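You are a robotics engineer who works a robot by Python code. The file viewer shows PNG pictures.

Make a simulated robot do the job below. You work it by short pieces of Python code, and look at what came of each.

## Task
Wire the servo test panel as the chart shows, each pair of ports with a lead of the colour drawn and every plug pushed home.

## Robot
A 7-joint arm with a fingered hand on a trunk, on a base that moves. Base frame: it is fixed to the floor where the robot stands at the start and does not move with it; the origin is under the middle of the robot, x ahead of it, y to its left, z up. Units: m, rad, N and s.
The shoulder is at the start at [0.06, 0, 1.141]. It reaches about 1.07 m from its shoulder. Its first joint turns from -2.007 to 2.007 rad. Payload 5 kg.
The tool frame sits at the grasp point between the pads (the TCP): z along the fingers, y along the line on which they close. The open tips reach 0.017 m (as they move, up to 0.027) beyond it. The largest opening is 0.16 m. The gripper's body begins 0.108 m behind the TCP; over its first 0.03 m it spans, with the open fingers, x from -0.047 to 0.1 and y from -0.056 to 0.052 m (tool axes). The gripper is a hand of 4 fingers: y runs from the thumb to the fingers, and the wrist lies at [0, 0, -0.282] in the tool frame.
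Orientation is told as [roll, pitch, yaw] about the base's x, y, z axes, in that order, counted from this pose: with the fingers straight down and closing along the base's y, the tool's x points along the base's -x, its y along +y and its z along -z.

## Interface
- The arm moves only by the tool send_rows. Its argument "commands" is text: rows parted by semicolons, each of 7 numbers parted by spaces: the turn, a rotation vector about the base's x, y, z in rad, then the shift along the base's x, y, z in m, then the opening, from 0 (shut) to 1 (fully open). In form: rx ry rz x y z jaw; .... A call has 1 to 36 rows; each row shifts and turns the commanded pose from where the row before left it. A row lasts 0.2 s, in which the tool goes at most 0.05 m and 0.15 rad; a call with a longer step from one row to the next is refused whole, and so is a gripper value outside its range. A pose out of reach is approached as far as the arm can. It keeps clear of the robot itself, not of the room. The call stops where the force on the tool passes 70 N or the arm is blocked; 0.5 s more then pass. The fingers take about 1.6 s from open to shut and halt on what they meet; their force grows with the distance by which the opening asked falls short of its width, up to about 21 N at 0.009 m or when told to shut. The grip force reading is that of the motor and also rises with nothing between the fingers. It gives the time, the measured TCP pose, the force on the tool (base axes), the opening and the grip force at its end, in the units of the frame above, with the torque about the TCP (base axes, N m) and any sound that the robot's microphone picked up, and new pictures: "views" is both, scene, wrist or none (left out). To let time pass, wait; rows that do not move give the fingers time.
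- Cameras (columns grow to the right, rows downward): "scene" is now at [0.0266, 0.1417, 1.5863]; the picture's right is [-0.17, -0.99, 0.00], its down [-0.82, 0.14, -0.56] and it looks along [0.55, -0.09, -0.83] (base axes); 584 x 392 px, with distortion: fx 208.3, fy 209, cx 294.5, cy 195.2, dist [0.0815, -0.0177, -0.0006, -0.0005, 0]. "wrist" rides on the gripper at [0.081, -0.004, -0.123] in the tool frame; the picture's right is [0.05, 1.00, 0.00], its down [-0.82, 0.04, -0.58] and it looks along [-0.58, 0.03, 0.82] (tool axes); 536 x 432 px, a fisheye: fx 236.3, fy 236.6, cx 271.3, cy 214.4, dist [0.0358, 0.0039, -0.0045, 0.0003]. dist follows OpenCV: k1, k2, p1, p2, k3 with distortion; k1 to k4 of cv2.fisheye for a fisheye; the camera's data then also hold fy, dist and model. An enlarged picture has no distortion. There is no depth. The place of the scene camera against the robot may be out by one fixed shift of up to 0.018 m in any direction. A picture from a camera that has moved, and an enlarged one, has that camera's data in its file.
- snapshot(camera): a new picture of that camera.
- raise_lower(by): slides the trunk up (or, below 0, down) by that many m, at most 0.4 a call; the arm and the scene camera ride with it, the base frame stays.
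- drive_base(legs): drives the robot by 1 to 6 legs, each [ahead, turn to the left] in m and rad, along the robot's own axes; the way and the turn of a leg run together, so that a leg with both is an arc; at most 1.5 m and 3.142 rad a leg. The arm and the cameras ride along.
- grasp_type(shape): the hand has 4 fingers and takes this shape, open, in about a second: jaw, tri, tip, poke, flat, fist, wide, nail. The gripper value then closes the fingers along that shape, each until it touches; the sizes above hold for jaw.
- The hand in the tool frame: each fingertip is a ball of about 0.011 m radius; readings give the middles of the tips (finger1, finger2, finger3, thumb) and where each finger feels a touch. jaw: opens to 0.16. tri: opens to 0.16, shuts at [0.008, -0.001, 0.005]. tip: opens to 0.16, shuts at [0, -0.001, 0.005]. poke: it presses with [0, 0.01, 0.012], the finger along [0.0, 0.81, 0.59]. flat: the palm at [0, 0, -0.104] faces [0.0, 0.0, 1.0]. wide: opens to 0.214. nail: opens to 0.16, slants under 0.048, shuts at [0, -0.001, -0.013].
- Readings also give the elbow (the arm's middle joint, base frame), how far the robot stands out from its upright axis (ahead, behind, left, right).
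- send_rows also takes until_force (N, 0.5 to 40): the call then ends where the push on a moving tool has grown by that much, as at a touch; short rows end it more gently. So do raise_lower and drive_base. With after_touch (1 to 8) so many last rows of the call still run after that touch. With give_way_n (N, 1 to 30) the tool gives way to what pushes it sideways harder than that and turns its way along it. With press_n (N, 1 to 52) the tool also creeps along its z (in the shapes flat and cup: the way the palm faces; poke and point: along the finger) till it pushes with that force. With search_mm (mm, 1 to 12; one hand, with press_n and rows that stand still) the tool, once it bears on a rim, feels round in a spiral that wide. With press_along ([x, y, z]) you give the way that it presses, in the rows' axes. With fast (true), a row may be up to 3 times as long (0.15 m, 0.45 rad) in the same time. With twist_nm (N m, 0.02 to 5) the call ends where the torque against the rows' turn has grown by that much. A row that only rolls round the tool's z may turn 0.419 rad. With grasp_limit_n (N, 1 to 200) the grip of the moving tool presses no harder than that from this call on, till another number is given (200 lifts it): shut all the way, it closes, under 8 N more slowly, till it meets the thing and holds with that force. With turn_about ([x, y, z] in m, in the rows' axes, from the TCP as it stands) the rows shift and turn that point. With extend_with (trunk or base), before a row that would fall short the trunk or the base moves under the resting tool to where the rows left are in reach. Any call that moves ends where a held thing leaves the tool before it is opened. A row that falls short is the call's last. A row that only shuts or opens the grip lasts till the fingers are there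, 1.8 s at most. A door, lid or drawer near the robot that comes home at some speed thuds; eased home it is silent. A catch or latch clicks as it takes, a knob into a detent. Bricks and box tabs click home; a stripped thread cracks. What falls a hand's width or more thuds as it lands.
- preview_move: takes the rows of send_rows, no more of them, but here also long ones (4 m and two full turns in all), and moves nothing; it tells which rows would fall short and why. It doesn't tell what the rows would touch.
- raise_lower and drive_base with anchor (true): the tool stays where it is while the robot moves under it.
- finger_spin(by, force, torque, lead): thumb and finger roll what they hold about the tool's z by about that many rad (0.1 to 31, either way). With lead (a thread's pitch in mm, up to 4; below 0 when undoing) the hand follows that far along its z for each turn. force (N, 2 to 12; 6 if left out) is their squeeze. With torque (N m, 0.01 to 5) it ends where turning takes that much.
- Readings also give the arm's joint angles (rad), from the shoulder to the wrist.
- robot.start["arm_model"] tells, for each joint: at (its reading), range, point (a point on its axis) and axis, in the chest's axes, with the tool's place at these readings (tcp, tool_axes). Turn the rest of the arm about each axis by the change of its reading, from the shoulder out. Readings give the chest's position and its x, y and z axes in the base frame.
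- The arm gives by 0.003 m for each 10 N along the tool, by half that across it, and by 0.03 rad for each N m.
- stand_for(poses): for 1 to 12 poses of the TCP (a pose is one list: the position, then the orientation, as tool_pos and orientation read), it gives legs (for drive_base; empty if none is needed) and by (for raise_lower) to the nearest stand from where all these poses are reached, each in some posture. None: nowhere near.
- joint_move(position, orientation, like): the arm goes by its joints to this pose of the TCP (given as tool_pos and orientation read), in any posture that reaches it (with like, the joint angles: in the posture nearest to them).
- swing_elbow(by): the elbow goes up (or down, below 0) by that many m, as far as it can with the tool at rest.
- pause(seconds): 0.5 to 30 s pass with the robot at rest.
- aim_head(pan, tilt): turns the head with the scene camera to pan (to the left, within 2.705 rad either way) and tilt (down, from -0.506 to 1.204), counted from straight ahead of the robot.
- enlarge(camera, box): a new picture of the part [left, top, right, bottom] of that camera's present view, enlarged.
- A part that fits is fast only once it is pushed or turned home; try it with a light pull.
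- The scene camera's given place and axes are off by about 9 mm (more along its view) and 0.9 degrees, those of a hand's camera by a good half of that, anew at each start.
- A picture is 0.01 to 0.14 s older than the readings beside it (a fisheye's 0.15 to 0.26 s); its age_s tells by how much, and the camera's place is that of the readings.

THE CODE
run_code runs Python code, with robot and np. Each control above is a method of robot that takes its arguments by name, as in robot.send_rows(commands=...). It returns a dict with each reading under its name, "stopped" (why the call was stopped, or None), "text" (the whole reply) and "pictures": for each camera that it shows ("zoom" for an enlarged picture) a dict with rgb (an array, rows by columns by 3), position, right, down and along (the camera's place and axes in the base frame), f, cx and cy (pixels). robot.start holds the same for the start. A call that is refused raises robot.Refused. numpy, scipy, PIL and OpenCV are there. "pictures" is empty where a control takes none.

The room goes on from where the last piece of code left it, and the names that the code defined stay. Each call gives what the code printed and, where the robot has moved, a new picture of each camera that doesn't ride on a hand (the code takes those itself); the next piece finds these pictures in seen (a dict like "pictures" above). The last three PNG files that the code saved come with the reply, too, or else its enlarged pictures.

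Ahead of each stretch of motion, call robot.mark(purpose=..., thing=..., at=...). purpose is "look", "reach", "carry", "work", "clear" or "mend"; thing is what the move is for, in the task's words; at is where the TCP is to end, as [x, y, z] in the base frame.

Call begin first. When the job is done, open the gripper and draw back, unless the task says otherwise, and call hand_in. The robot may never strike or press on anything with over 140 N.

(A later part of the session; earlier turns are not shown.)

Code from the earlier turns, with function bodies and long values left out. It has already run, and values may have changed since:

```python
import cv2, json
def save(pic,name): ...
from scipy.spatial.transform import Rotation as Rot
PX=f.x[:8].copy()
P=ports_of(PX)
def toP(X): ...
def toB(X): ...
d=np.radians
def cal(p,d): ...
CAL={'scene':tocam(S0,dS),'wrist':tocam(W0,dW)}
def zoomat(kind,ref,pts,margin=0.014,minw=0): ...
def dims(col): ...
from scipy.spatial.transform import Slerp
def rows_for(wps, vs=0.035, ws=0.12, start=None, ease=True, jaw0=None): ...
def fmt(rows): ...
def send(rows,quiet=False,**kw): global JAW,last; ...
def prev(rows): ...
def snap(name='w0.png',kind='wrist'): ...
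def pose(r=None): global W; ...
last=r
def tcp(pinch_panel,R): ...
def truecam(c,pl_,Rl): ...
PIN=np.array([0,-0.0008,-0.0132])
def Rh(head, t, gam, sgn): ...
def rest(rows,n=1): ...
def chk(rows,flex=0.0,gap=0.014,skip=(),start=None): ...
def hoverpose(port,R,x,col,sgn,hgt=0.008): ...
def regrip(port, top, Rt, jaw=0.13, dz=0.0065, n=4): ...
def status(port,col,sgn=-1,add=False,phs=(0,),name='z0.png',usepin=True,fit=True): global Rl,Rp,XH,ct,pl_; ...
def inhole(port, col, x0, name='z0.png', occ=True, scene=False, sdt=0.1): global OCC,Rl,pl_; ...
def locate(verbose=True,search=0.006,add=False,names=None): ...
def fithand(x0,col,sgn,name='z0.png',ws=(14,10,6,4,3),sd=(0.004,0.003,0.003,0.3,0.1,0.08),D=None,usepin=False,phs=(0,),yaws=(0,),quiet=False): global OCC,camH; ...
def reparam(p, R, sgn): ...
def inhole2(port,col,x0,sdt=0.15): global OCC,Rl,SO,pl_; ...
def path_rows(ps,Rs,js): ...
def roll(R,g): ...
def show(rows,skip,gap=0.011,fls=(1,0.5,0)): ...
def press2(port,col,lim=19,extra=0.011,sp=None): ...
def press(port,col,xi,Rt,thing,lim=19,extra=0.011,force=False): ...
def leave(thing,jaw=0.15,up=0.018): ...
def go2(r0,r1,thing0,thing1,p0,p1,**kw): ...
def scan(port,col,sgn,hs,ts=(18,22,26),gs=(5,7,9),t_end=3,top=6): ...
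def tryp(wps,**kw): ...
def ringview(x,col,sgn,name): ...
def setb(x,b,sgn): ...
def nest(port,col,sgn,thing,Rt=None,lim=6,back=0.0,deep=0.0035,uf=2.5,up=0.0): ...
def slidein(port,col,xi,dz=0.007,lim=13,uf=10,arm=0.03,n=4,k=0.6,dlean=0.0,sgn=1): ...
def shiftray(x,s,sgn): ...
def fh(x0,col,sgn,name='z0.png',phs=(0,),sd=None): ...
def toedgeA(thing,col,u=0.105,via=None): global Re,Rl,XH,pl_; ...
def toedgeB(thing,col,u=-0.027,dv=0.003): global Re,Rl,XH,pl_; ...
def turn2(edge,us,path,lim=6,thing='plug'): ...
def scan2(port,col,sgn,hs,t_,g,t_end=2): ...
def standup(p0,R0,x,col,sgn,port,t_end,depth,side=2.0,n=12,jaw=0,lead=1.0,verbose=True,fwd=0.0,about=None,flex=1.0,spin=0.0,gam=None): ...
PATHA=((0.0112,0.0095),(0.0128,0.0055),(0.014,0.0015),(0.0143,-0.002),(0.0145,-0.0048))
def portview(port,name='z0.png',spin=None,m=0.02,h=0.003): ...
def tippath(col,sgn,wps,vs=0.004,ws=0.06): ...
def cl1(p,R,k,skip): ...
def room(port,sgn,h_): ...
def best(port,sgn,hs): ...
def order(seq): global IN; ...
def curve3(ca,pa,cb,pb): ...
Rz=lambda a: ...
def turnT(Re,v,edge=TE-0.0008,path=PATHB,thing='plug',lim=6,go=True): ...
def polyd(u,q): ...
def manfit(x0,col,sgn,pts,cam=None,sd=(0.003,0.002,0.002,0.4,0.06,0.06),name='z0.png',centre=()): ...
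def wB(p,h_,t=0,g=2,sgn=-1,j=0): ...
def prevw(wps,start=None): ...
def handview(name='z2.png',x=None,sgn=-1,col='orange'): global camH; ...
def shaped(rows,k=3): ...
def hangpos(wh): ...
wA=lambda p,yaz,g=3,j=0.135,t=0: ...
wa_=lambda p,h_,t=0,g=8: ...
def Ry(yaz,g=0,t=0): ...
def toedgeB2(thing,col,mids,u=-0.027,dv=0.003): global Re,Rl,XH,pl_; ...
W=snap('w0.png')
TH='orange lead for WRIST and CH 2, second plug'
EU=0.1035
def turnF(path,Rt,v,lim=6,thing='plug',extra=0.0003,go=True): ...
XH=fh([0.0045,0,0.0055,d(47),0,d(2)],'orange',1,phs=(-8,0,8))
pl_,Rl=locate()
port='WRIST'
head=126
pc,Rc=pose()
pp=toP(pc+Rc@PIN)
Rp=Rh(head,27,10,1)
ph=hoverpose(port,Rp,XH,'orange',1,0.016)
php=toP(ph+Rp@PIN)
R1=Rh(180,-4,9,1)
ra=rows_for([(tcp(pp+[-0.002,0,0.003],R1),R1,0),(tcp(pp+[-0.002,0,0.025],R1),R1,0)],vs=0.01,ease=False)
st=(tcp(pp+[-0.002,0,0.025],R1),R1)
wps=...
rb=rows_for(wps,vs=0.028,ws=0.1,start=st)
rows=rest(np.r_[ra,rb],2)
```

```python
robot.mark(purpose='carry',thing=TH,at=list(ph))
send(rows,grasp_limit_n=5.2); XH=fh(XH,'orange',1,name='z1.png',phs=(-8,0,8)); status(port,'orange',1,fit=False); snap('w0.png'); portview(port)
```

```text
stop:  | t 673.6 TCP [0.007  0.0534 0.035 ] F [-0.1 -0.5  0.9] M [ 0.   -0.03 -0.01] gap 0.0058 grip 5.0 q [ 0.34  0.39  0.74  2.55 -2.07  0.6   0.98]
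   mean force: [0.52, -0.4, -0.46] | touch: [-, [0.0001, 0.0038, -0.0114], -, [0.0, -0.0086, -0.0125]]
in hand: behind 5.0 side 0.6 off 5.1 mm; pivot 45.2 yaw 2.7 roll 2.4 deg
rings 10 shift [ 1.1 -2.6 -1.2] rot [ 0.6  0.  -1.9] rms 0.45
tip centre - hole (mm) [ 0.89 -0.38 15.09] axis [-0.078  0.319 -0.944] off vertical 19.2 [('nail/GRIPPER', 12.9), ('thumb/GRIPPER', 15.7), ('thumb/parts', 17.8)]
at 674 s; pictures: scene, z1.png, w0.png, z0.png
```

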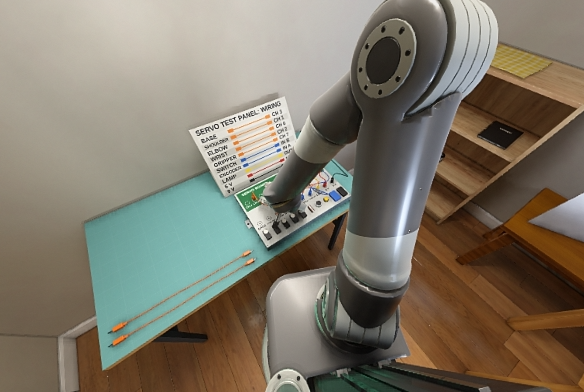

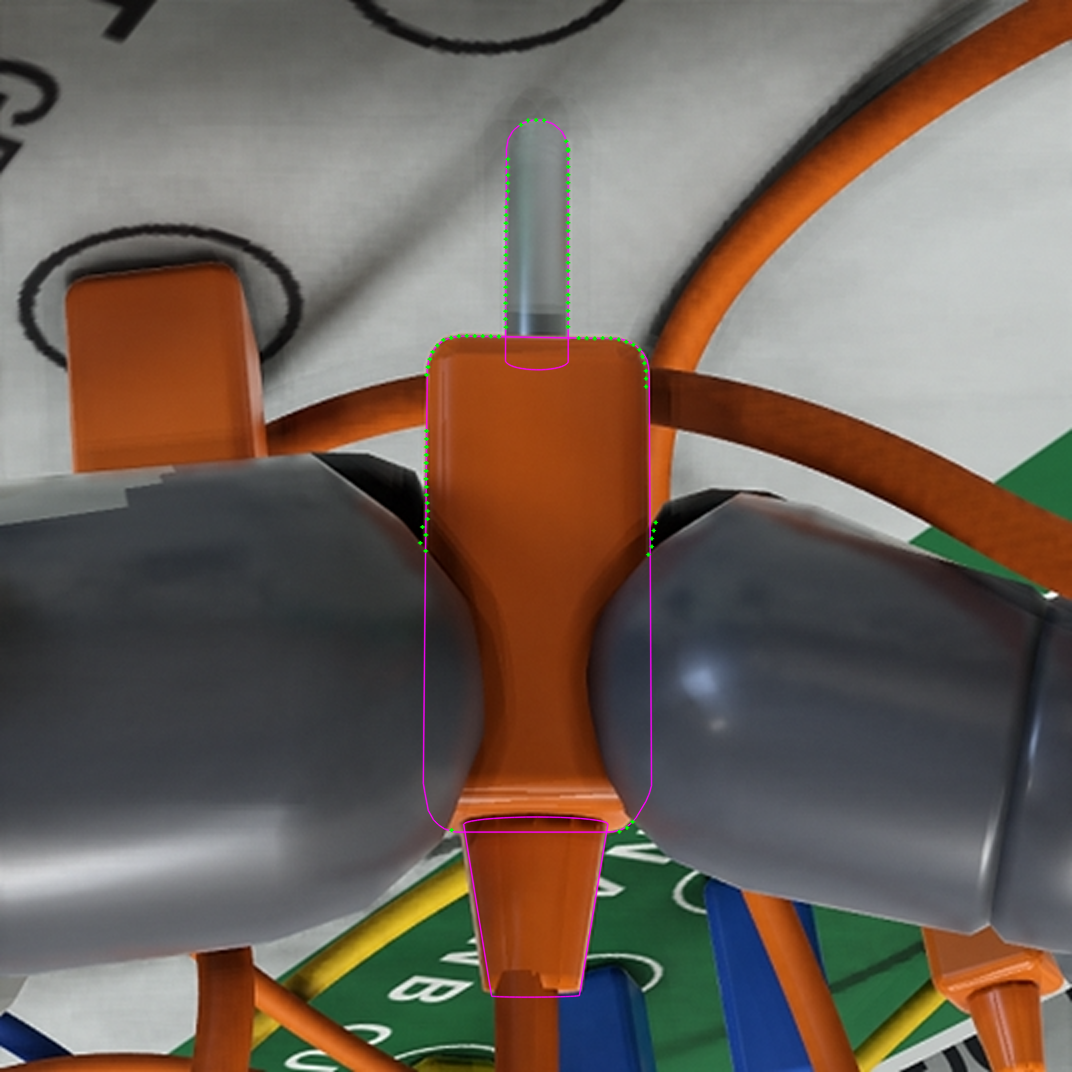

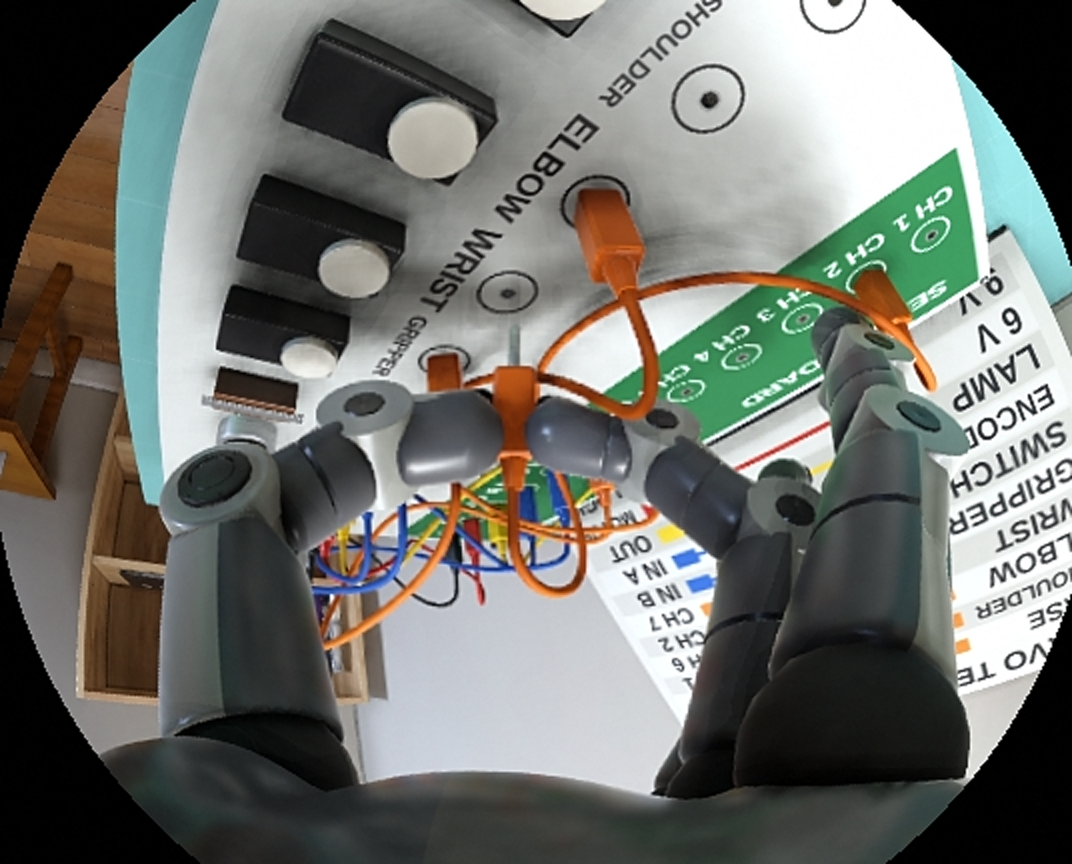

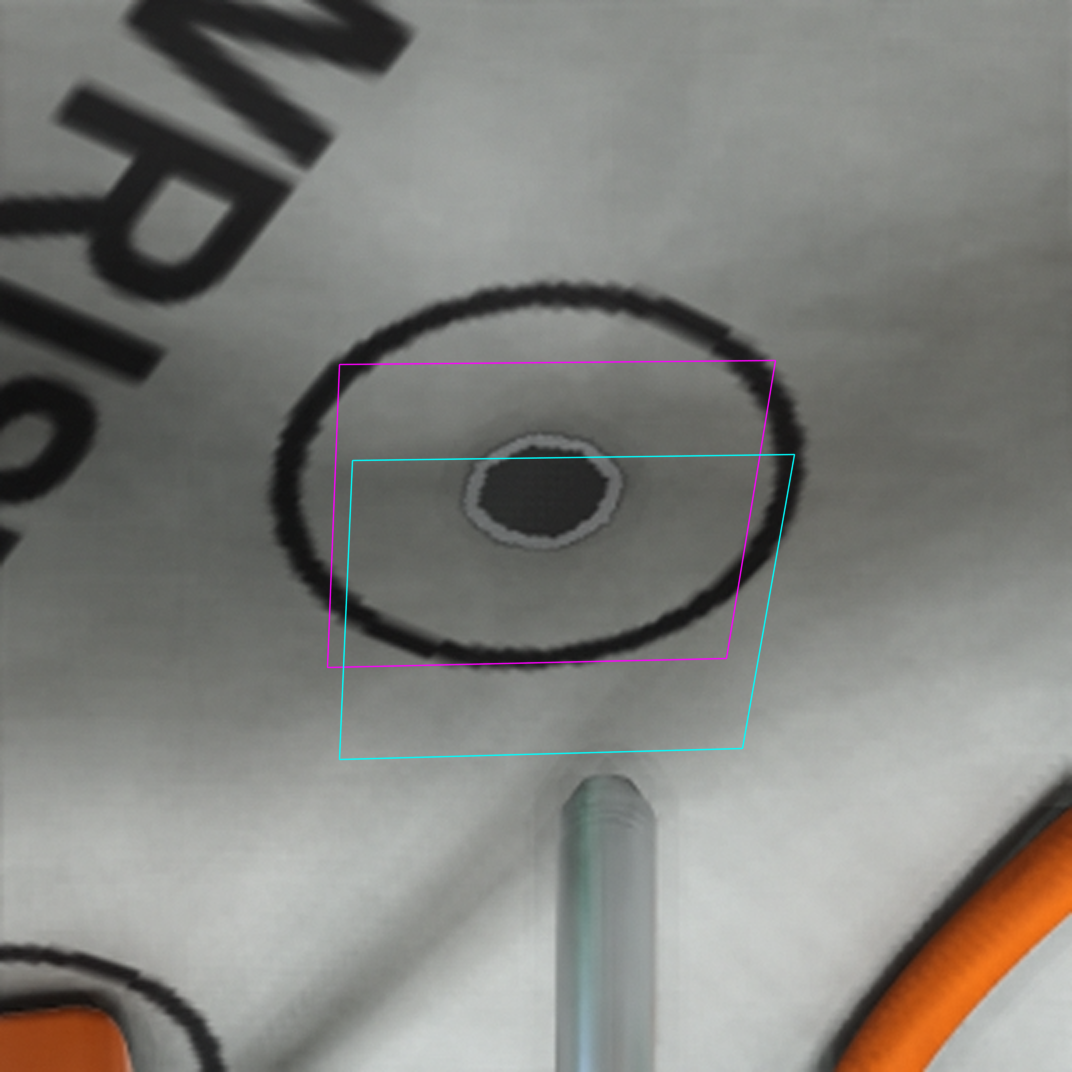

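```python
t=robot.preview_move(commands=fmt(np.array([[0,0,0,0,0,-0.01,0],[0,0,0,0,0,-0.01,0]])))['text']; print(t[:80])
if 'every row' in t:
    nest(port,'orange',1,TH,lim=5,uf=2.8); XH2=fh(XH,'orange',1,name='z1.png',phs=(-4,0,4)); snap('w0.png')
```

```text
every row is in reach
fingertips at the last pose, as now bent (base frame): [[0
stop: stopped in row 8: the force on the tool changed by as much as was aske | t 675.8 TCP [0.0052 0.0541 0.0203] F [0.2 0.  0.5] M [0.01 0.03 0.05] gap 0.0049 grip 4.6 q [ 0.32  0.45  0.72  2.55 -2.17  0.65  1.03]
   touch: [-, [-0.0003, 0.0035, -0.0098], -, [0.0023, -0.0078, -0.0081]]
rings 7 shift [-0.9 -0.5 -0.2] rot [-0.5  0.8 -1.3] rms 0.2
tip centre - hole (mm) [-0.66  1.02 -0.05] axis [-0.079  0.32  -0.944] off vertical 19.2 [('thumb/parts', 5.9), ('outer+1/panel', 8.0), ('nail/GRIPPER', 11.1)]
in hand: behind 5.7 side 0.7 off 5.8 mm; pivot 50.8 yaw 2.7 roll 2.2 deg
at 676 s; pictures: scene, z0.png, z1.png, w0.png
```

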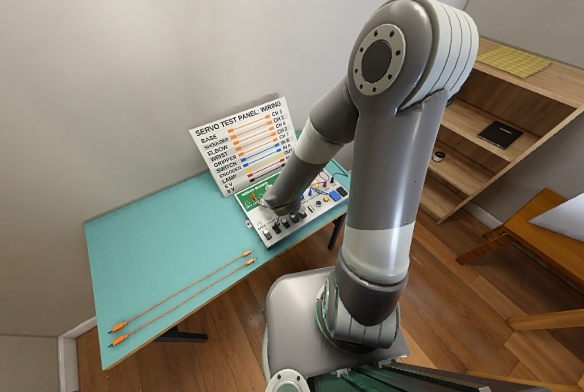

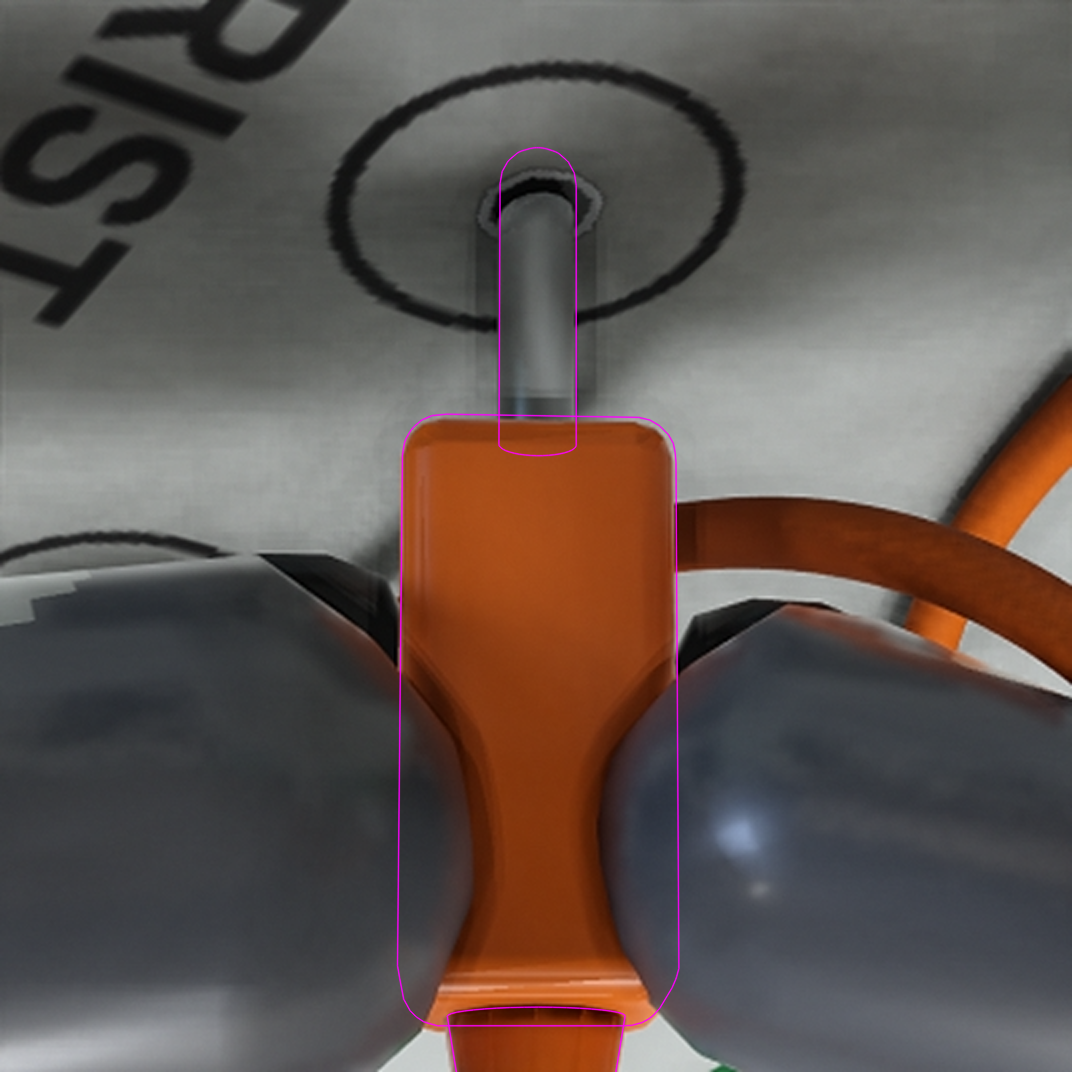

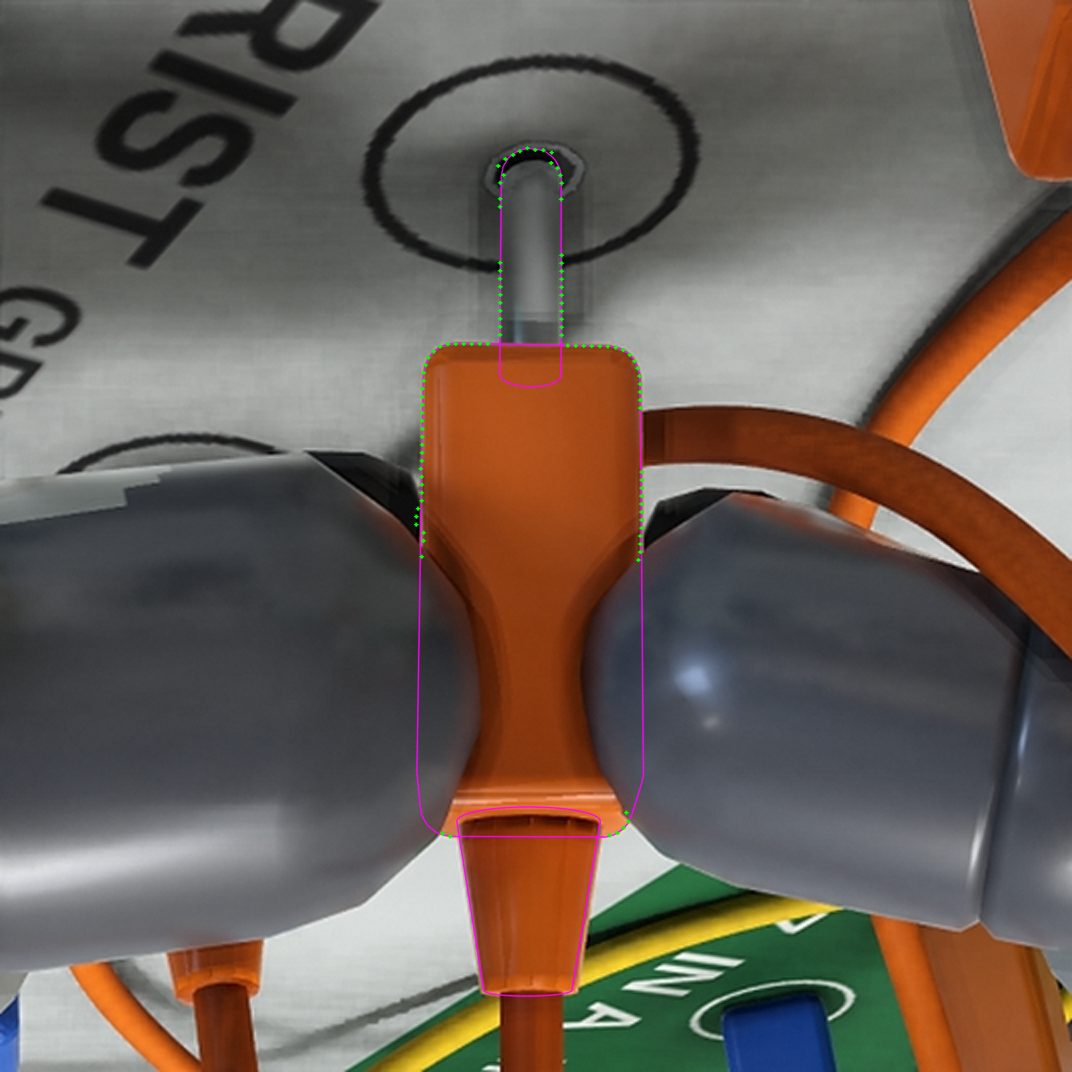

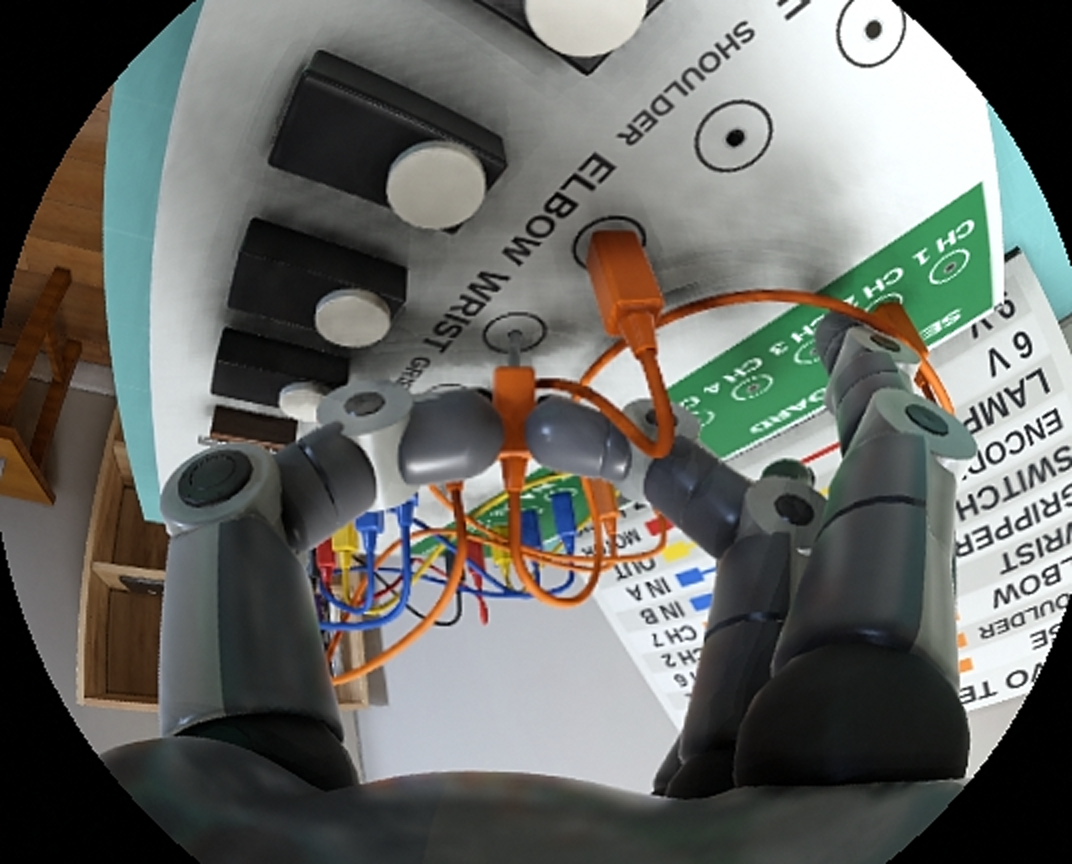

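```python
XH=XH2; handview('z2.png',sgn=1); print(dims('orange'))
camC=truecam(cal(zoomat('wrist',W,[P[port]+[0,0,0.012]+toB([0.012,0.004,0])-toB([0,0,0])],0.014),CAL['wrist']),pl_,Rl); save(cv2.resize(camC['rgb'],None,fx=2,fy=2,interpolation=cv2.INTER_CUBIC),'z0.png'); print(camC['f'])
```

```text
[0.013, 0.006, 0.006, 0.0018, 0.014, 0.00175, 0.0016]
1999.5
at 676 s; pictures: z2.png, z0.png
```

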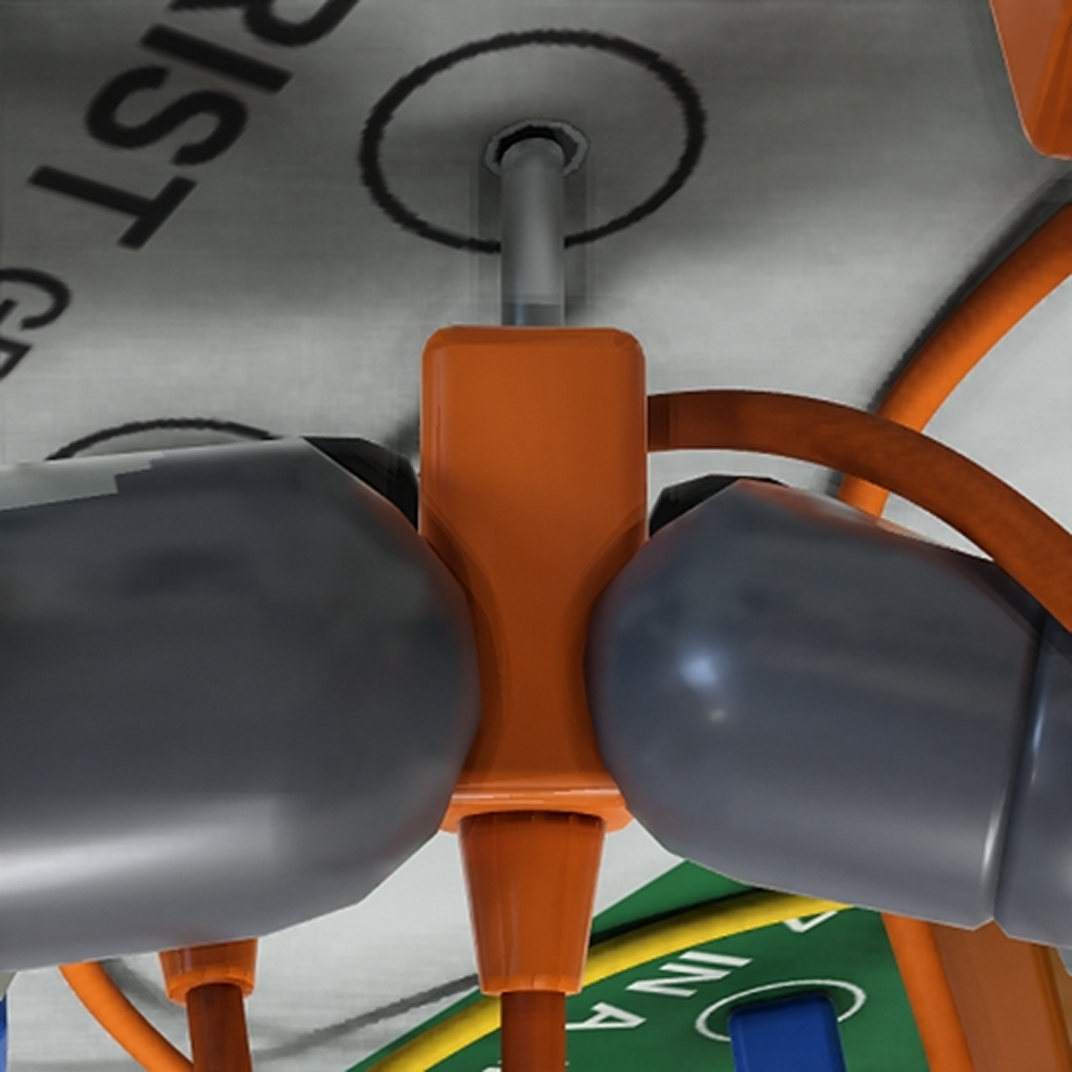

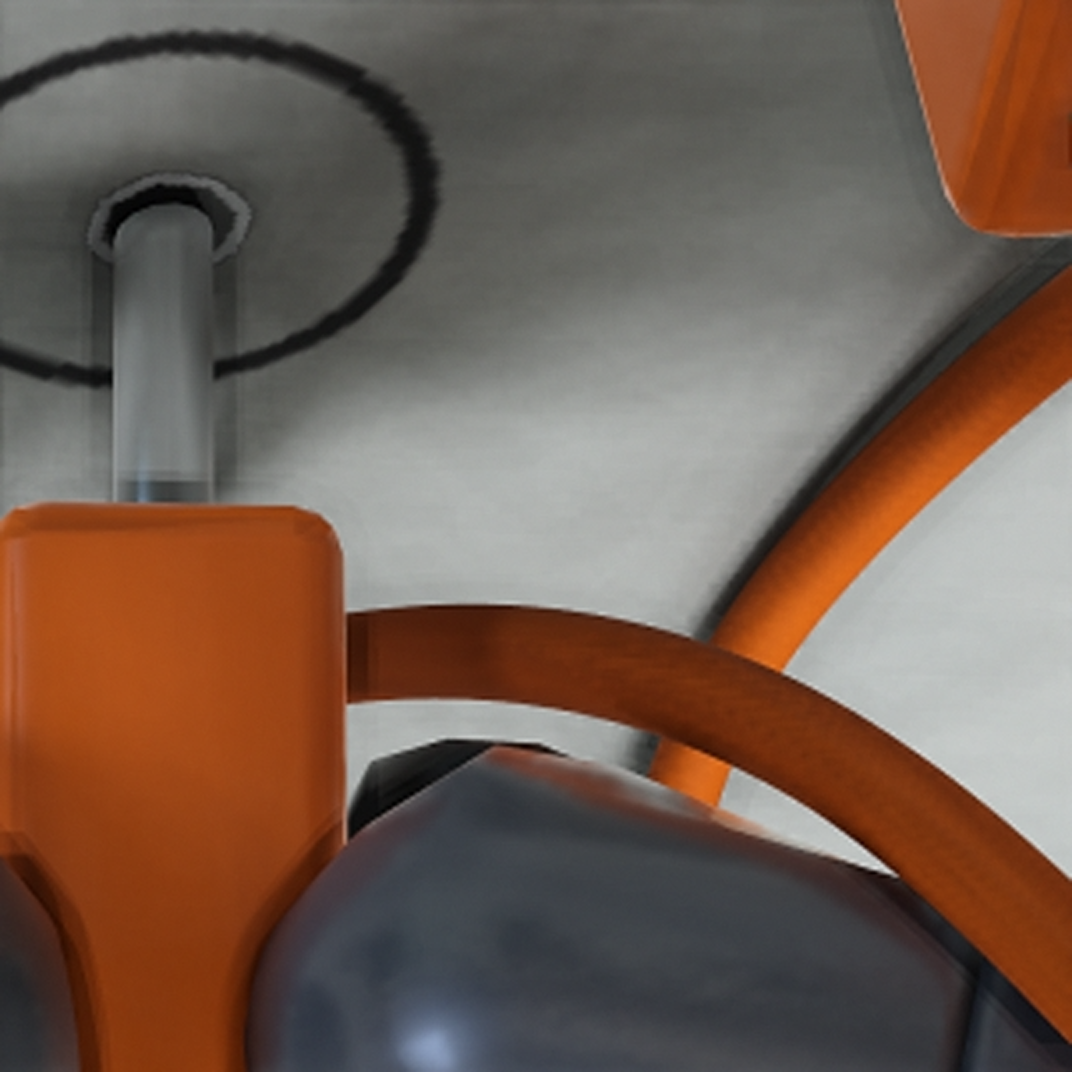

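```python
XH=manfit(XH,'orange',1,[(0,422,370),(0,420,440),(0,419,510),(0,645,370),(0,646,460),(0,647,520),(0,460,326),(0,610,327),(0,448,832),(0,615,830),(1,501,200),(1,502,290),(1,564,200),(1,564,290)],centre=[(-0.021,531,985),(-0.013,533,818)])
status(port,'orange',1,fit=False)
rows,x1=standup(pl_,Rl,XH,'orange',1,port,2,0.002,gam=5.5); prev(rows)
```

```text
in hand: behind 4.7 side 0.7 off 4.9 mm; pivot 45.4 yaw 2.8 roll 2.0 deg [-1.1 -0.5 -0.3 -0.9 -0.7 -0.4 -0.3  0.2 -0.1 -0.7  0.  -0.6 -0.2 -0.3
  0.4 -4.  -0.5  3.4 -0.3 -0.  -0.4 -0.2  0.  -0.1]
rings 7 shift [-0.9 -0.5 -0.2] rot [-0.5  0.8 -1.3] rms 0.19
tip centre - hole (mm) [-0.77  0.97  0.25] axis [-0.077  0.316 -0.946] off vertical 19.0 [('thumb/parts', 5.9), ('outer+1/panel', 8.0), ('nail/GRIPPER', 11.1)]
pivot by 43 side 2.1 [('thumb/parts', 5.9), ('thumb/parts', 7.2), ('thumb/parts', 6.7), ('thumb/parts', 6.3), ('thumb/parts', 6.8)] roll 5.5 | 5.5 lower: [('thumb/parts', 1.5), ('outer+1/panel', 2.6), ('outer-1/panel', 4.6)] open [('thumb/parts', 2.9)] [('thumb/parts', 2.9)]
every row is in reach
fingertips at the last pose, as now bent (base frame): [[0.642, -0.014, 0.878], [0.608, -0.102, 0.885], [0.689, -0.052, 0.881], [0.591, -0.123, 0.885]]
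at 676 s; pictures: scene, z0.png
```

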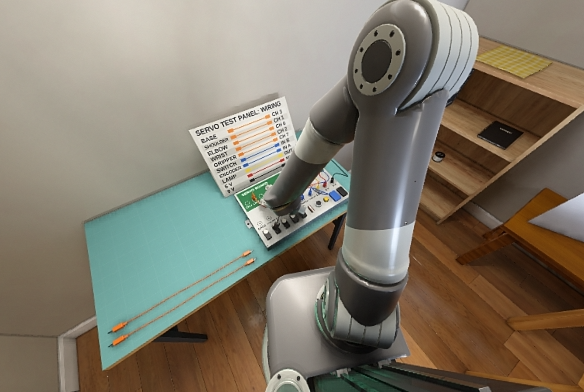

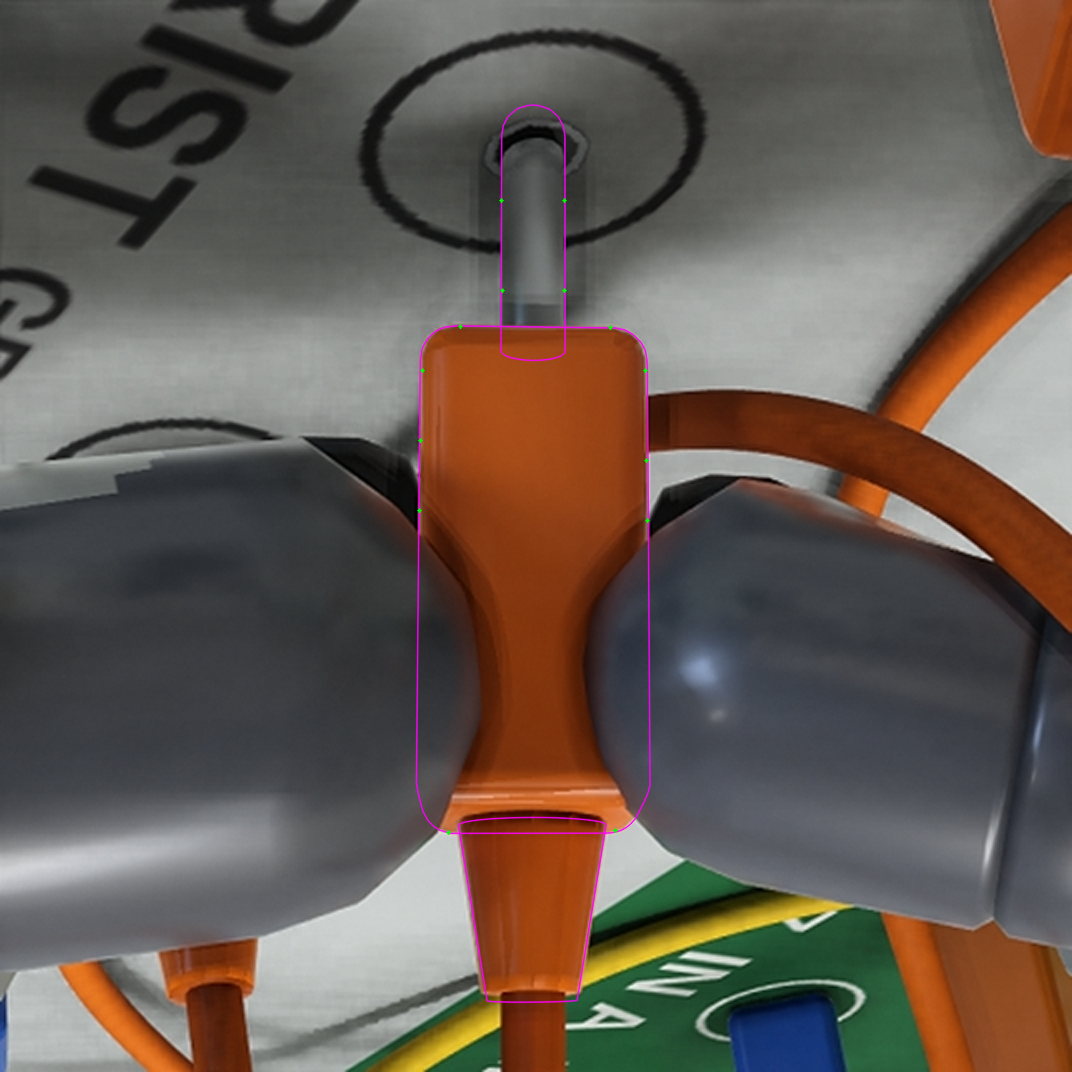

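```python
XH=shiftray(XH,0.0012,1); status(port,'orange',1,fit=False)
rows,x1=standup(pl_,Rl,XH,'orange',1,port,2,0.002,gam=5.5)
robot.mark(purpose='work',thing=TH,at=list(standup.end[0]))
send(rest(rows,1),grasp_limit_n=5,until_force=7)
xi=inhole(port,'orange',[0.0113,PX[3]+d(head),0,0],sdt=0.02); snap('w0.png')
```

```text
rings 7 shift [-0.9 -0.4 -0.2] rot [-0.5  0.9 -1.3] rms 0.2
tip centre - hole (mm) [-0.09  0.16 -0.33] axis [-0.077  0.316 -0.946] off vertical 19.0 [('thumb/parts', 5.9), ('outer+1/panel', 8.0), ('nail/GRIPPER', 11.1)]
pivot by 43 side 2.1 [('thumb/parts', 5.9), ('thumb/parts', 6.7), ('thumb/parts', 6.1), ('thumb/parts', 6.1), ('thumb/parts', 7.0)] roll 5.5 | 5.5 lower: [('thumb/parts', 1.5), ('outer+1/panel', 2.8), ('outer-1/panel', 4.8)] open [('thumb/parts', 2.8)] [('thumb/parts', 2.8)]
stop:  | t 678.6 TCP [-0.003   0.0669  0.0171] F [ 1.1 -0.1  0.4] M [-0.01 -0.03  0.01] gap 0.0048 grip 5.1 q [ 0.65  0.59  0.94  2.31 -1.06  0.63 -0.22]
   touch: [-, [-0.0016, 0.0033, -0.0071], -, [-0.0001, -0.0079, -0.0142]]
WRIST gap 10.53 mm spin 127 tilt u -4.8 v -2.2 deg n 98 score 81 pinch [-5.3  4.2 29.1]
at 679 s; pictures: scene, z0.png, w0.png
```

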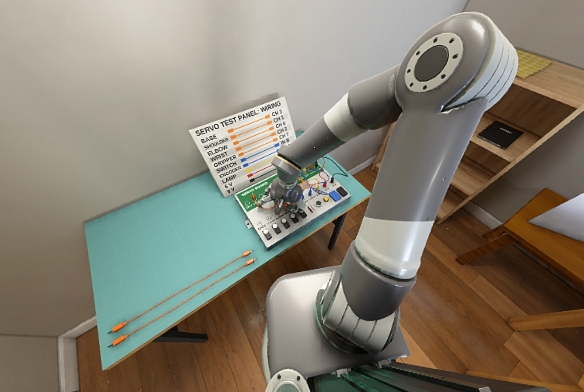

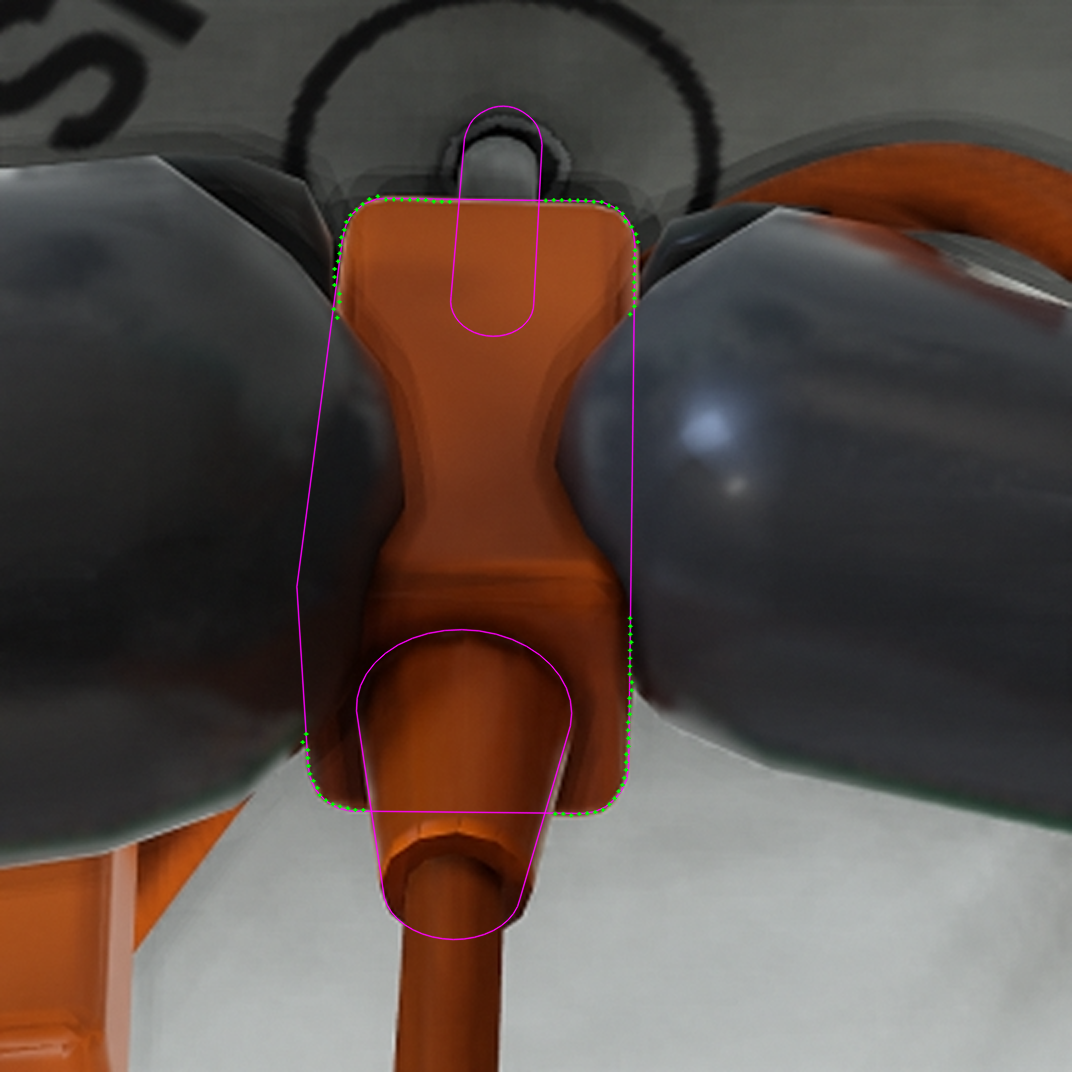

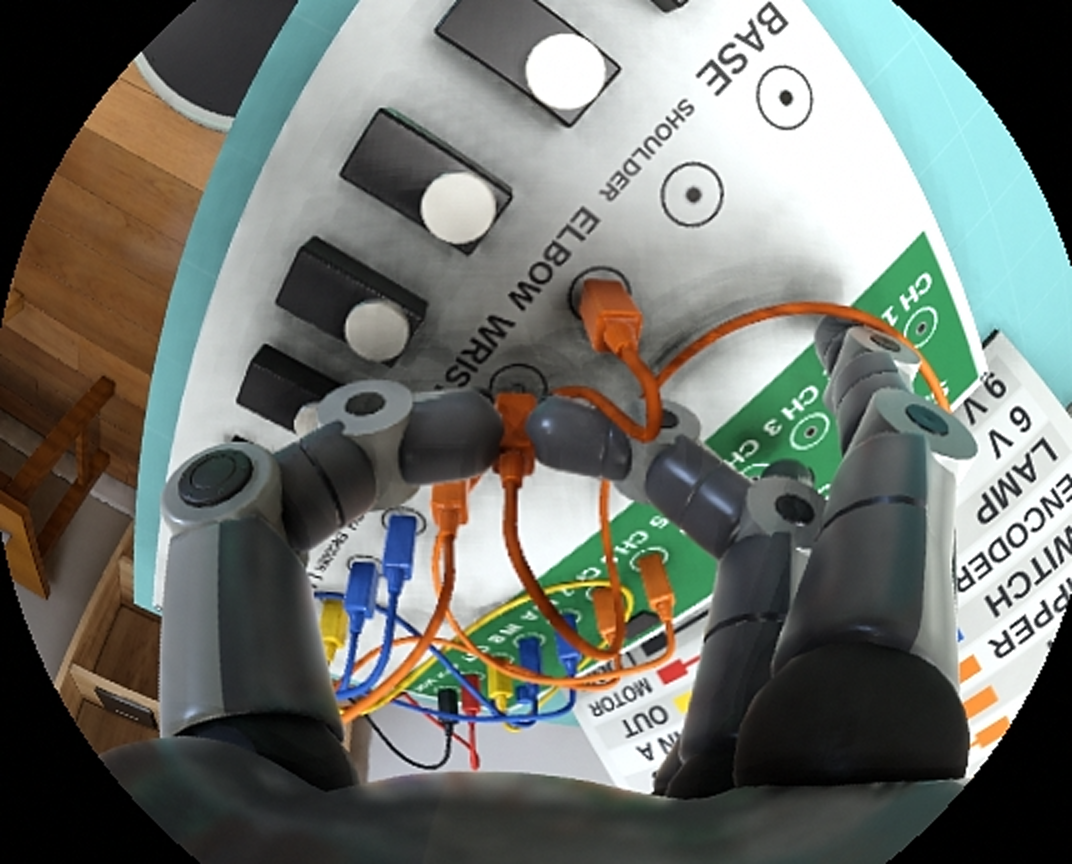

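```python
rows=slidein(port,'orange',xi,dz=0.0046,sgn=1,k=0.5,dlean=1)
robot.mark(purpose='work',thing=TH,at=list(pose()[0]+rows[:,3:6].sum(0)))
send(rows,grasp_limit_n=13,until_force=10)
xi=inhole(port,'orange',[0.0072,xi[1],0,0],sdt=0.02); snap('w0.png')
```

```text
n 5 clear [('thumb/parts', 2.7), ('thumb/parts', 3.9), ('thumb/parts', 5.0)] end thumb/parts 2.7
lean 2.7 -> 1.7
stop:  | t 679.9 TCP [-0.0015  0.0664  0.0114] F [-2.2  1.1  3.4] M [ 0.02  0.04 -0.02] gap 0.0041 grip 13.5 q [ 0.64  0.61  0.93  2.29 -1.06  0.65 -0.23]
   touch: [-, [-0.0022, 0.0051, -0.0063], -, [-0.0029, -0.0076, -0.005]]
WRIST gap 6.26 mm spin 125 tilt u -1.3 v -1.5 deg n 96 score 79 pinch [-3.8  4.5 24.9]
at 680 s; pictures: scene, z0.png, w0.png
```

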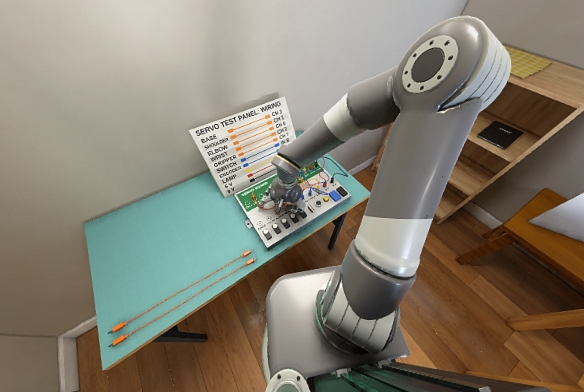

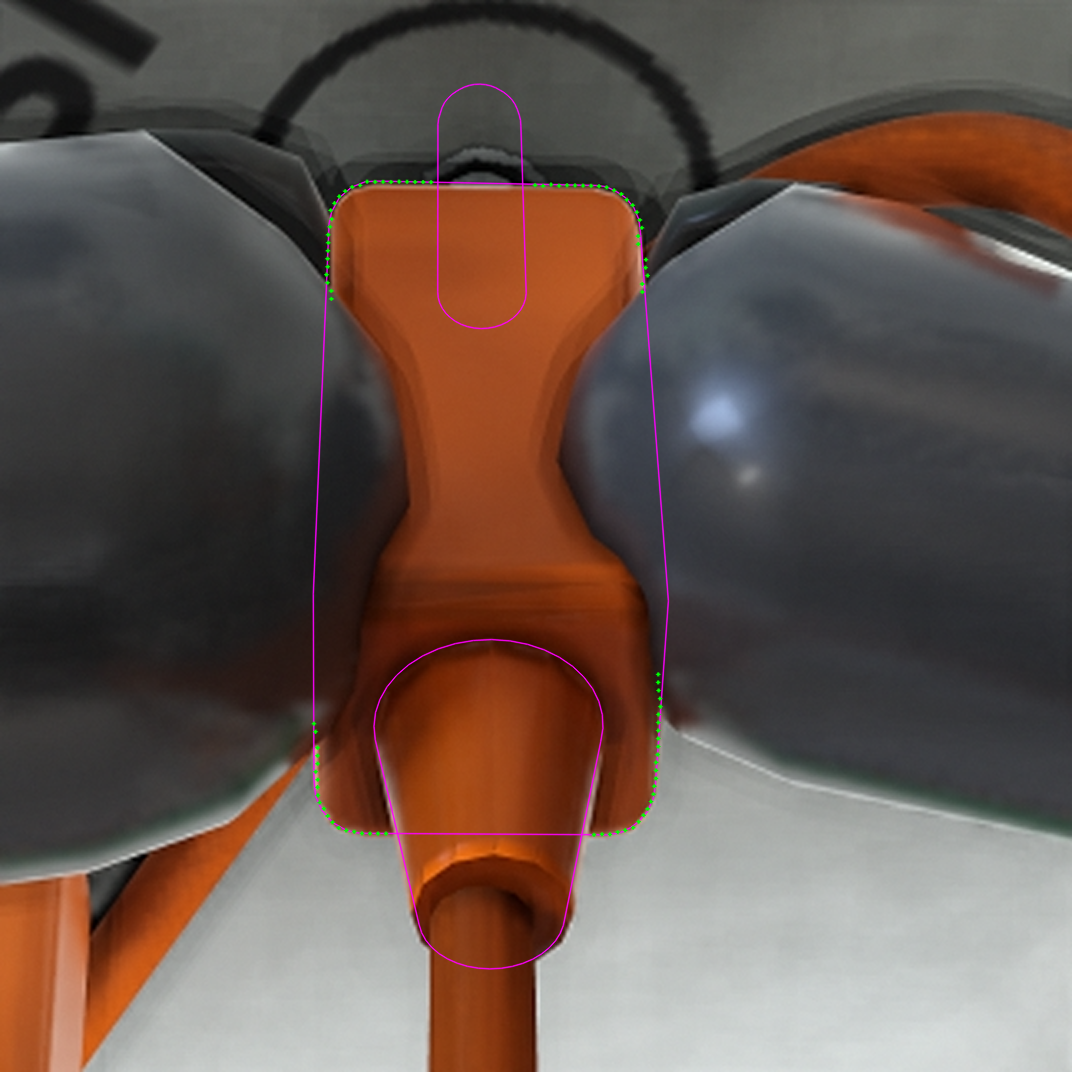

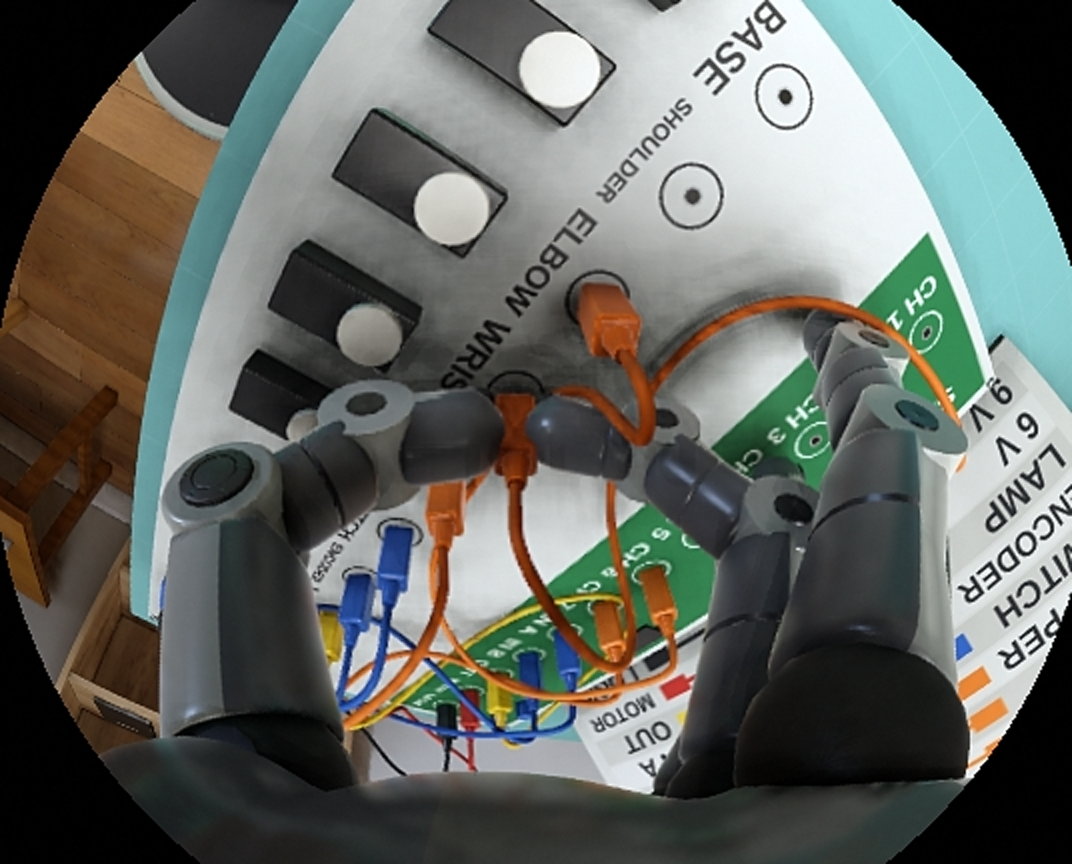

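```python
Rt=Rh(head,0,3,1)
rows=regrip(port,0.026+xi[0],Rt); rows[0,5]=max(0,last['contact_force'][2])*0.00036; chk(rows,flex=0,gap=0.011,start=(pl_-[0,0,rows[0,5]],Rl),skip=(port,))
robot.mark(purpose='work',thing=TH,at=list(P[port]+[0,0,0.0326]-Rt@PIN))
send(rest(rows,2),grasp_limit_n=200); x=inhole(port,'orange',[xi[0],xi[1],0,0],name='z1.png'); portview(port,spin=x[1]); snap('w0.png')
```

```text
n 5 clear [('thumb/parts', 4.6), ('thumb/parts', 9.7), ('finger/ELBOW', 13.9)] end thumb/GRIPPER 17.4
stop:  | t 681.4 TCP [0.0016 0.0628 0.0258] F [-0.7  0.2  0.3] M [-0.01  0.02 -0.04] gap 0.0219 grip 0.1 q [ 0.66  0.61  0.97  2.25 -1.02  0.74 -0.34]
   mean force: [-0.22, -0.34, -0.04]
WRIST gap 6.32 mm spin 124 tilt u -0.3 v -2.0 deg n 151 score 122 pinch [-0.   1.2 38.6]
at 681 s; pictures: scene, z1.png, z0.png, w0.png
```

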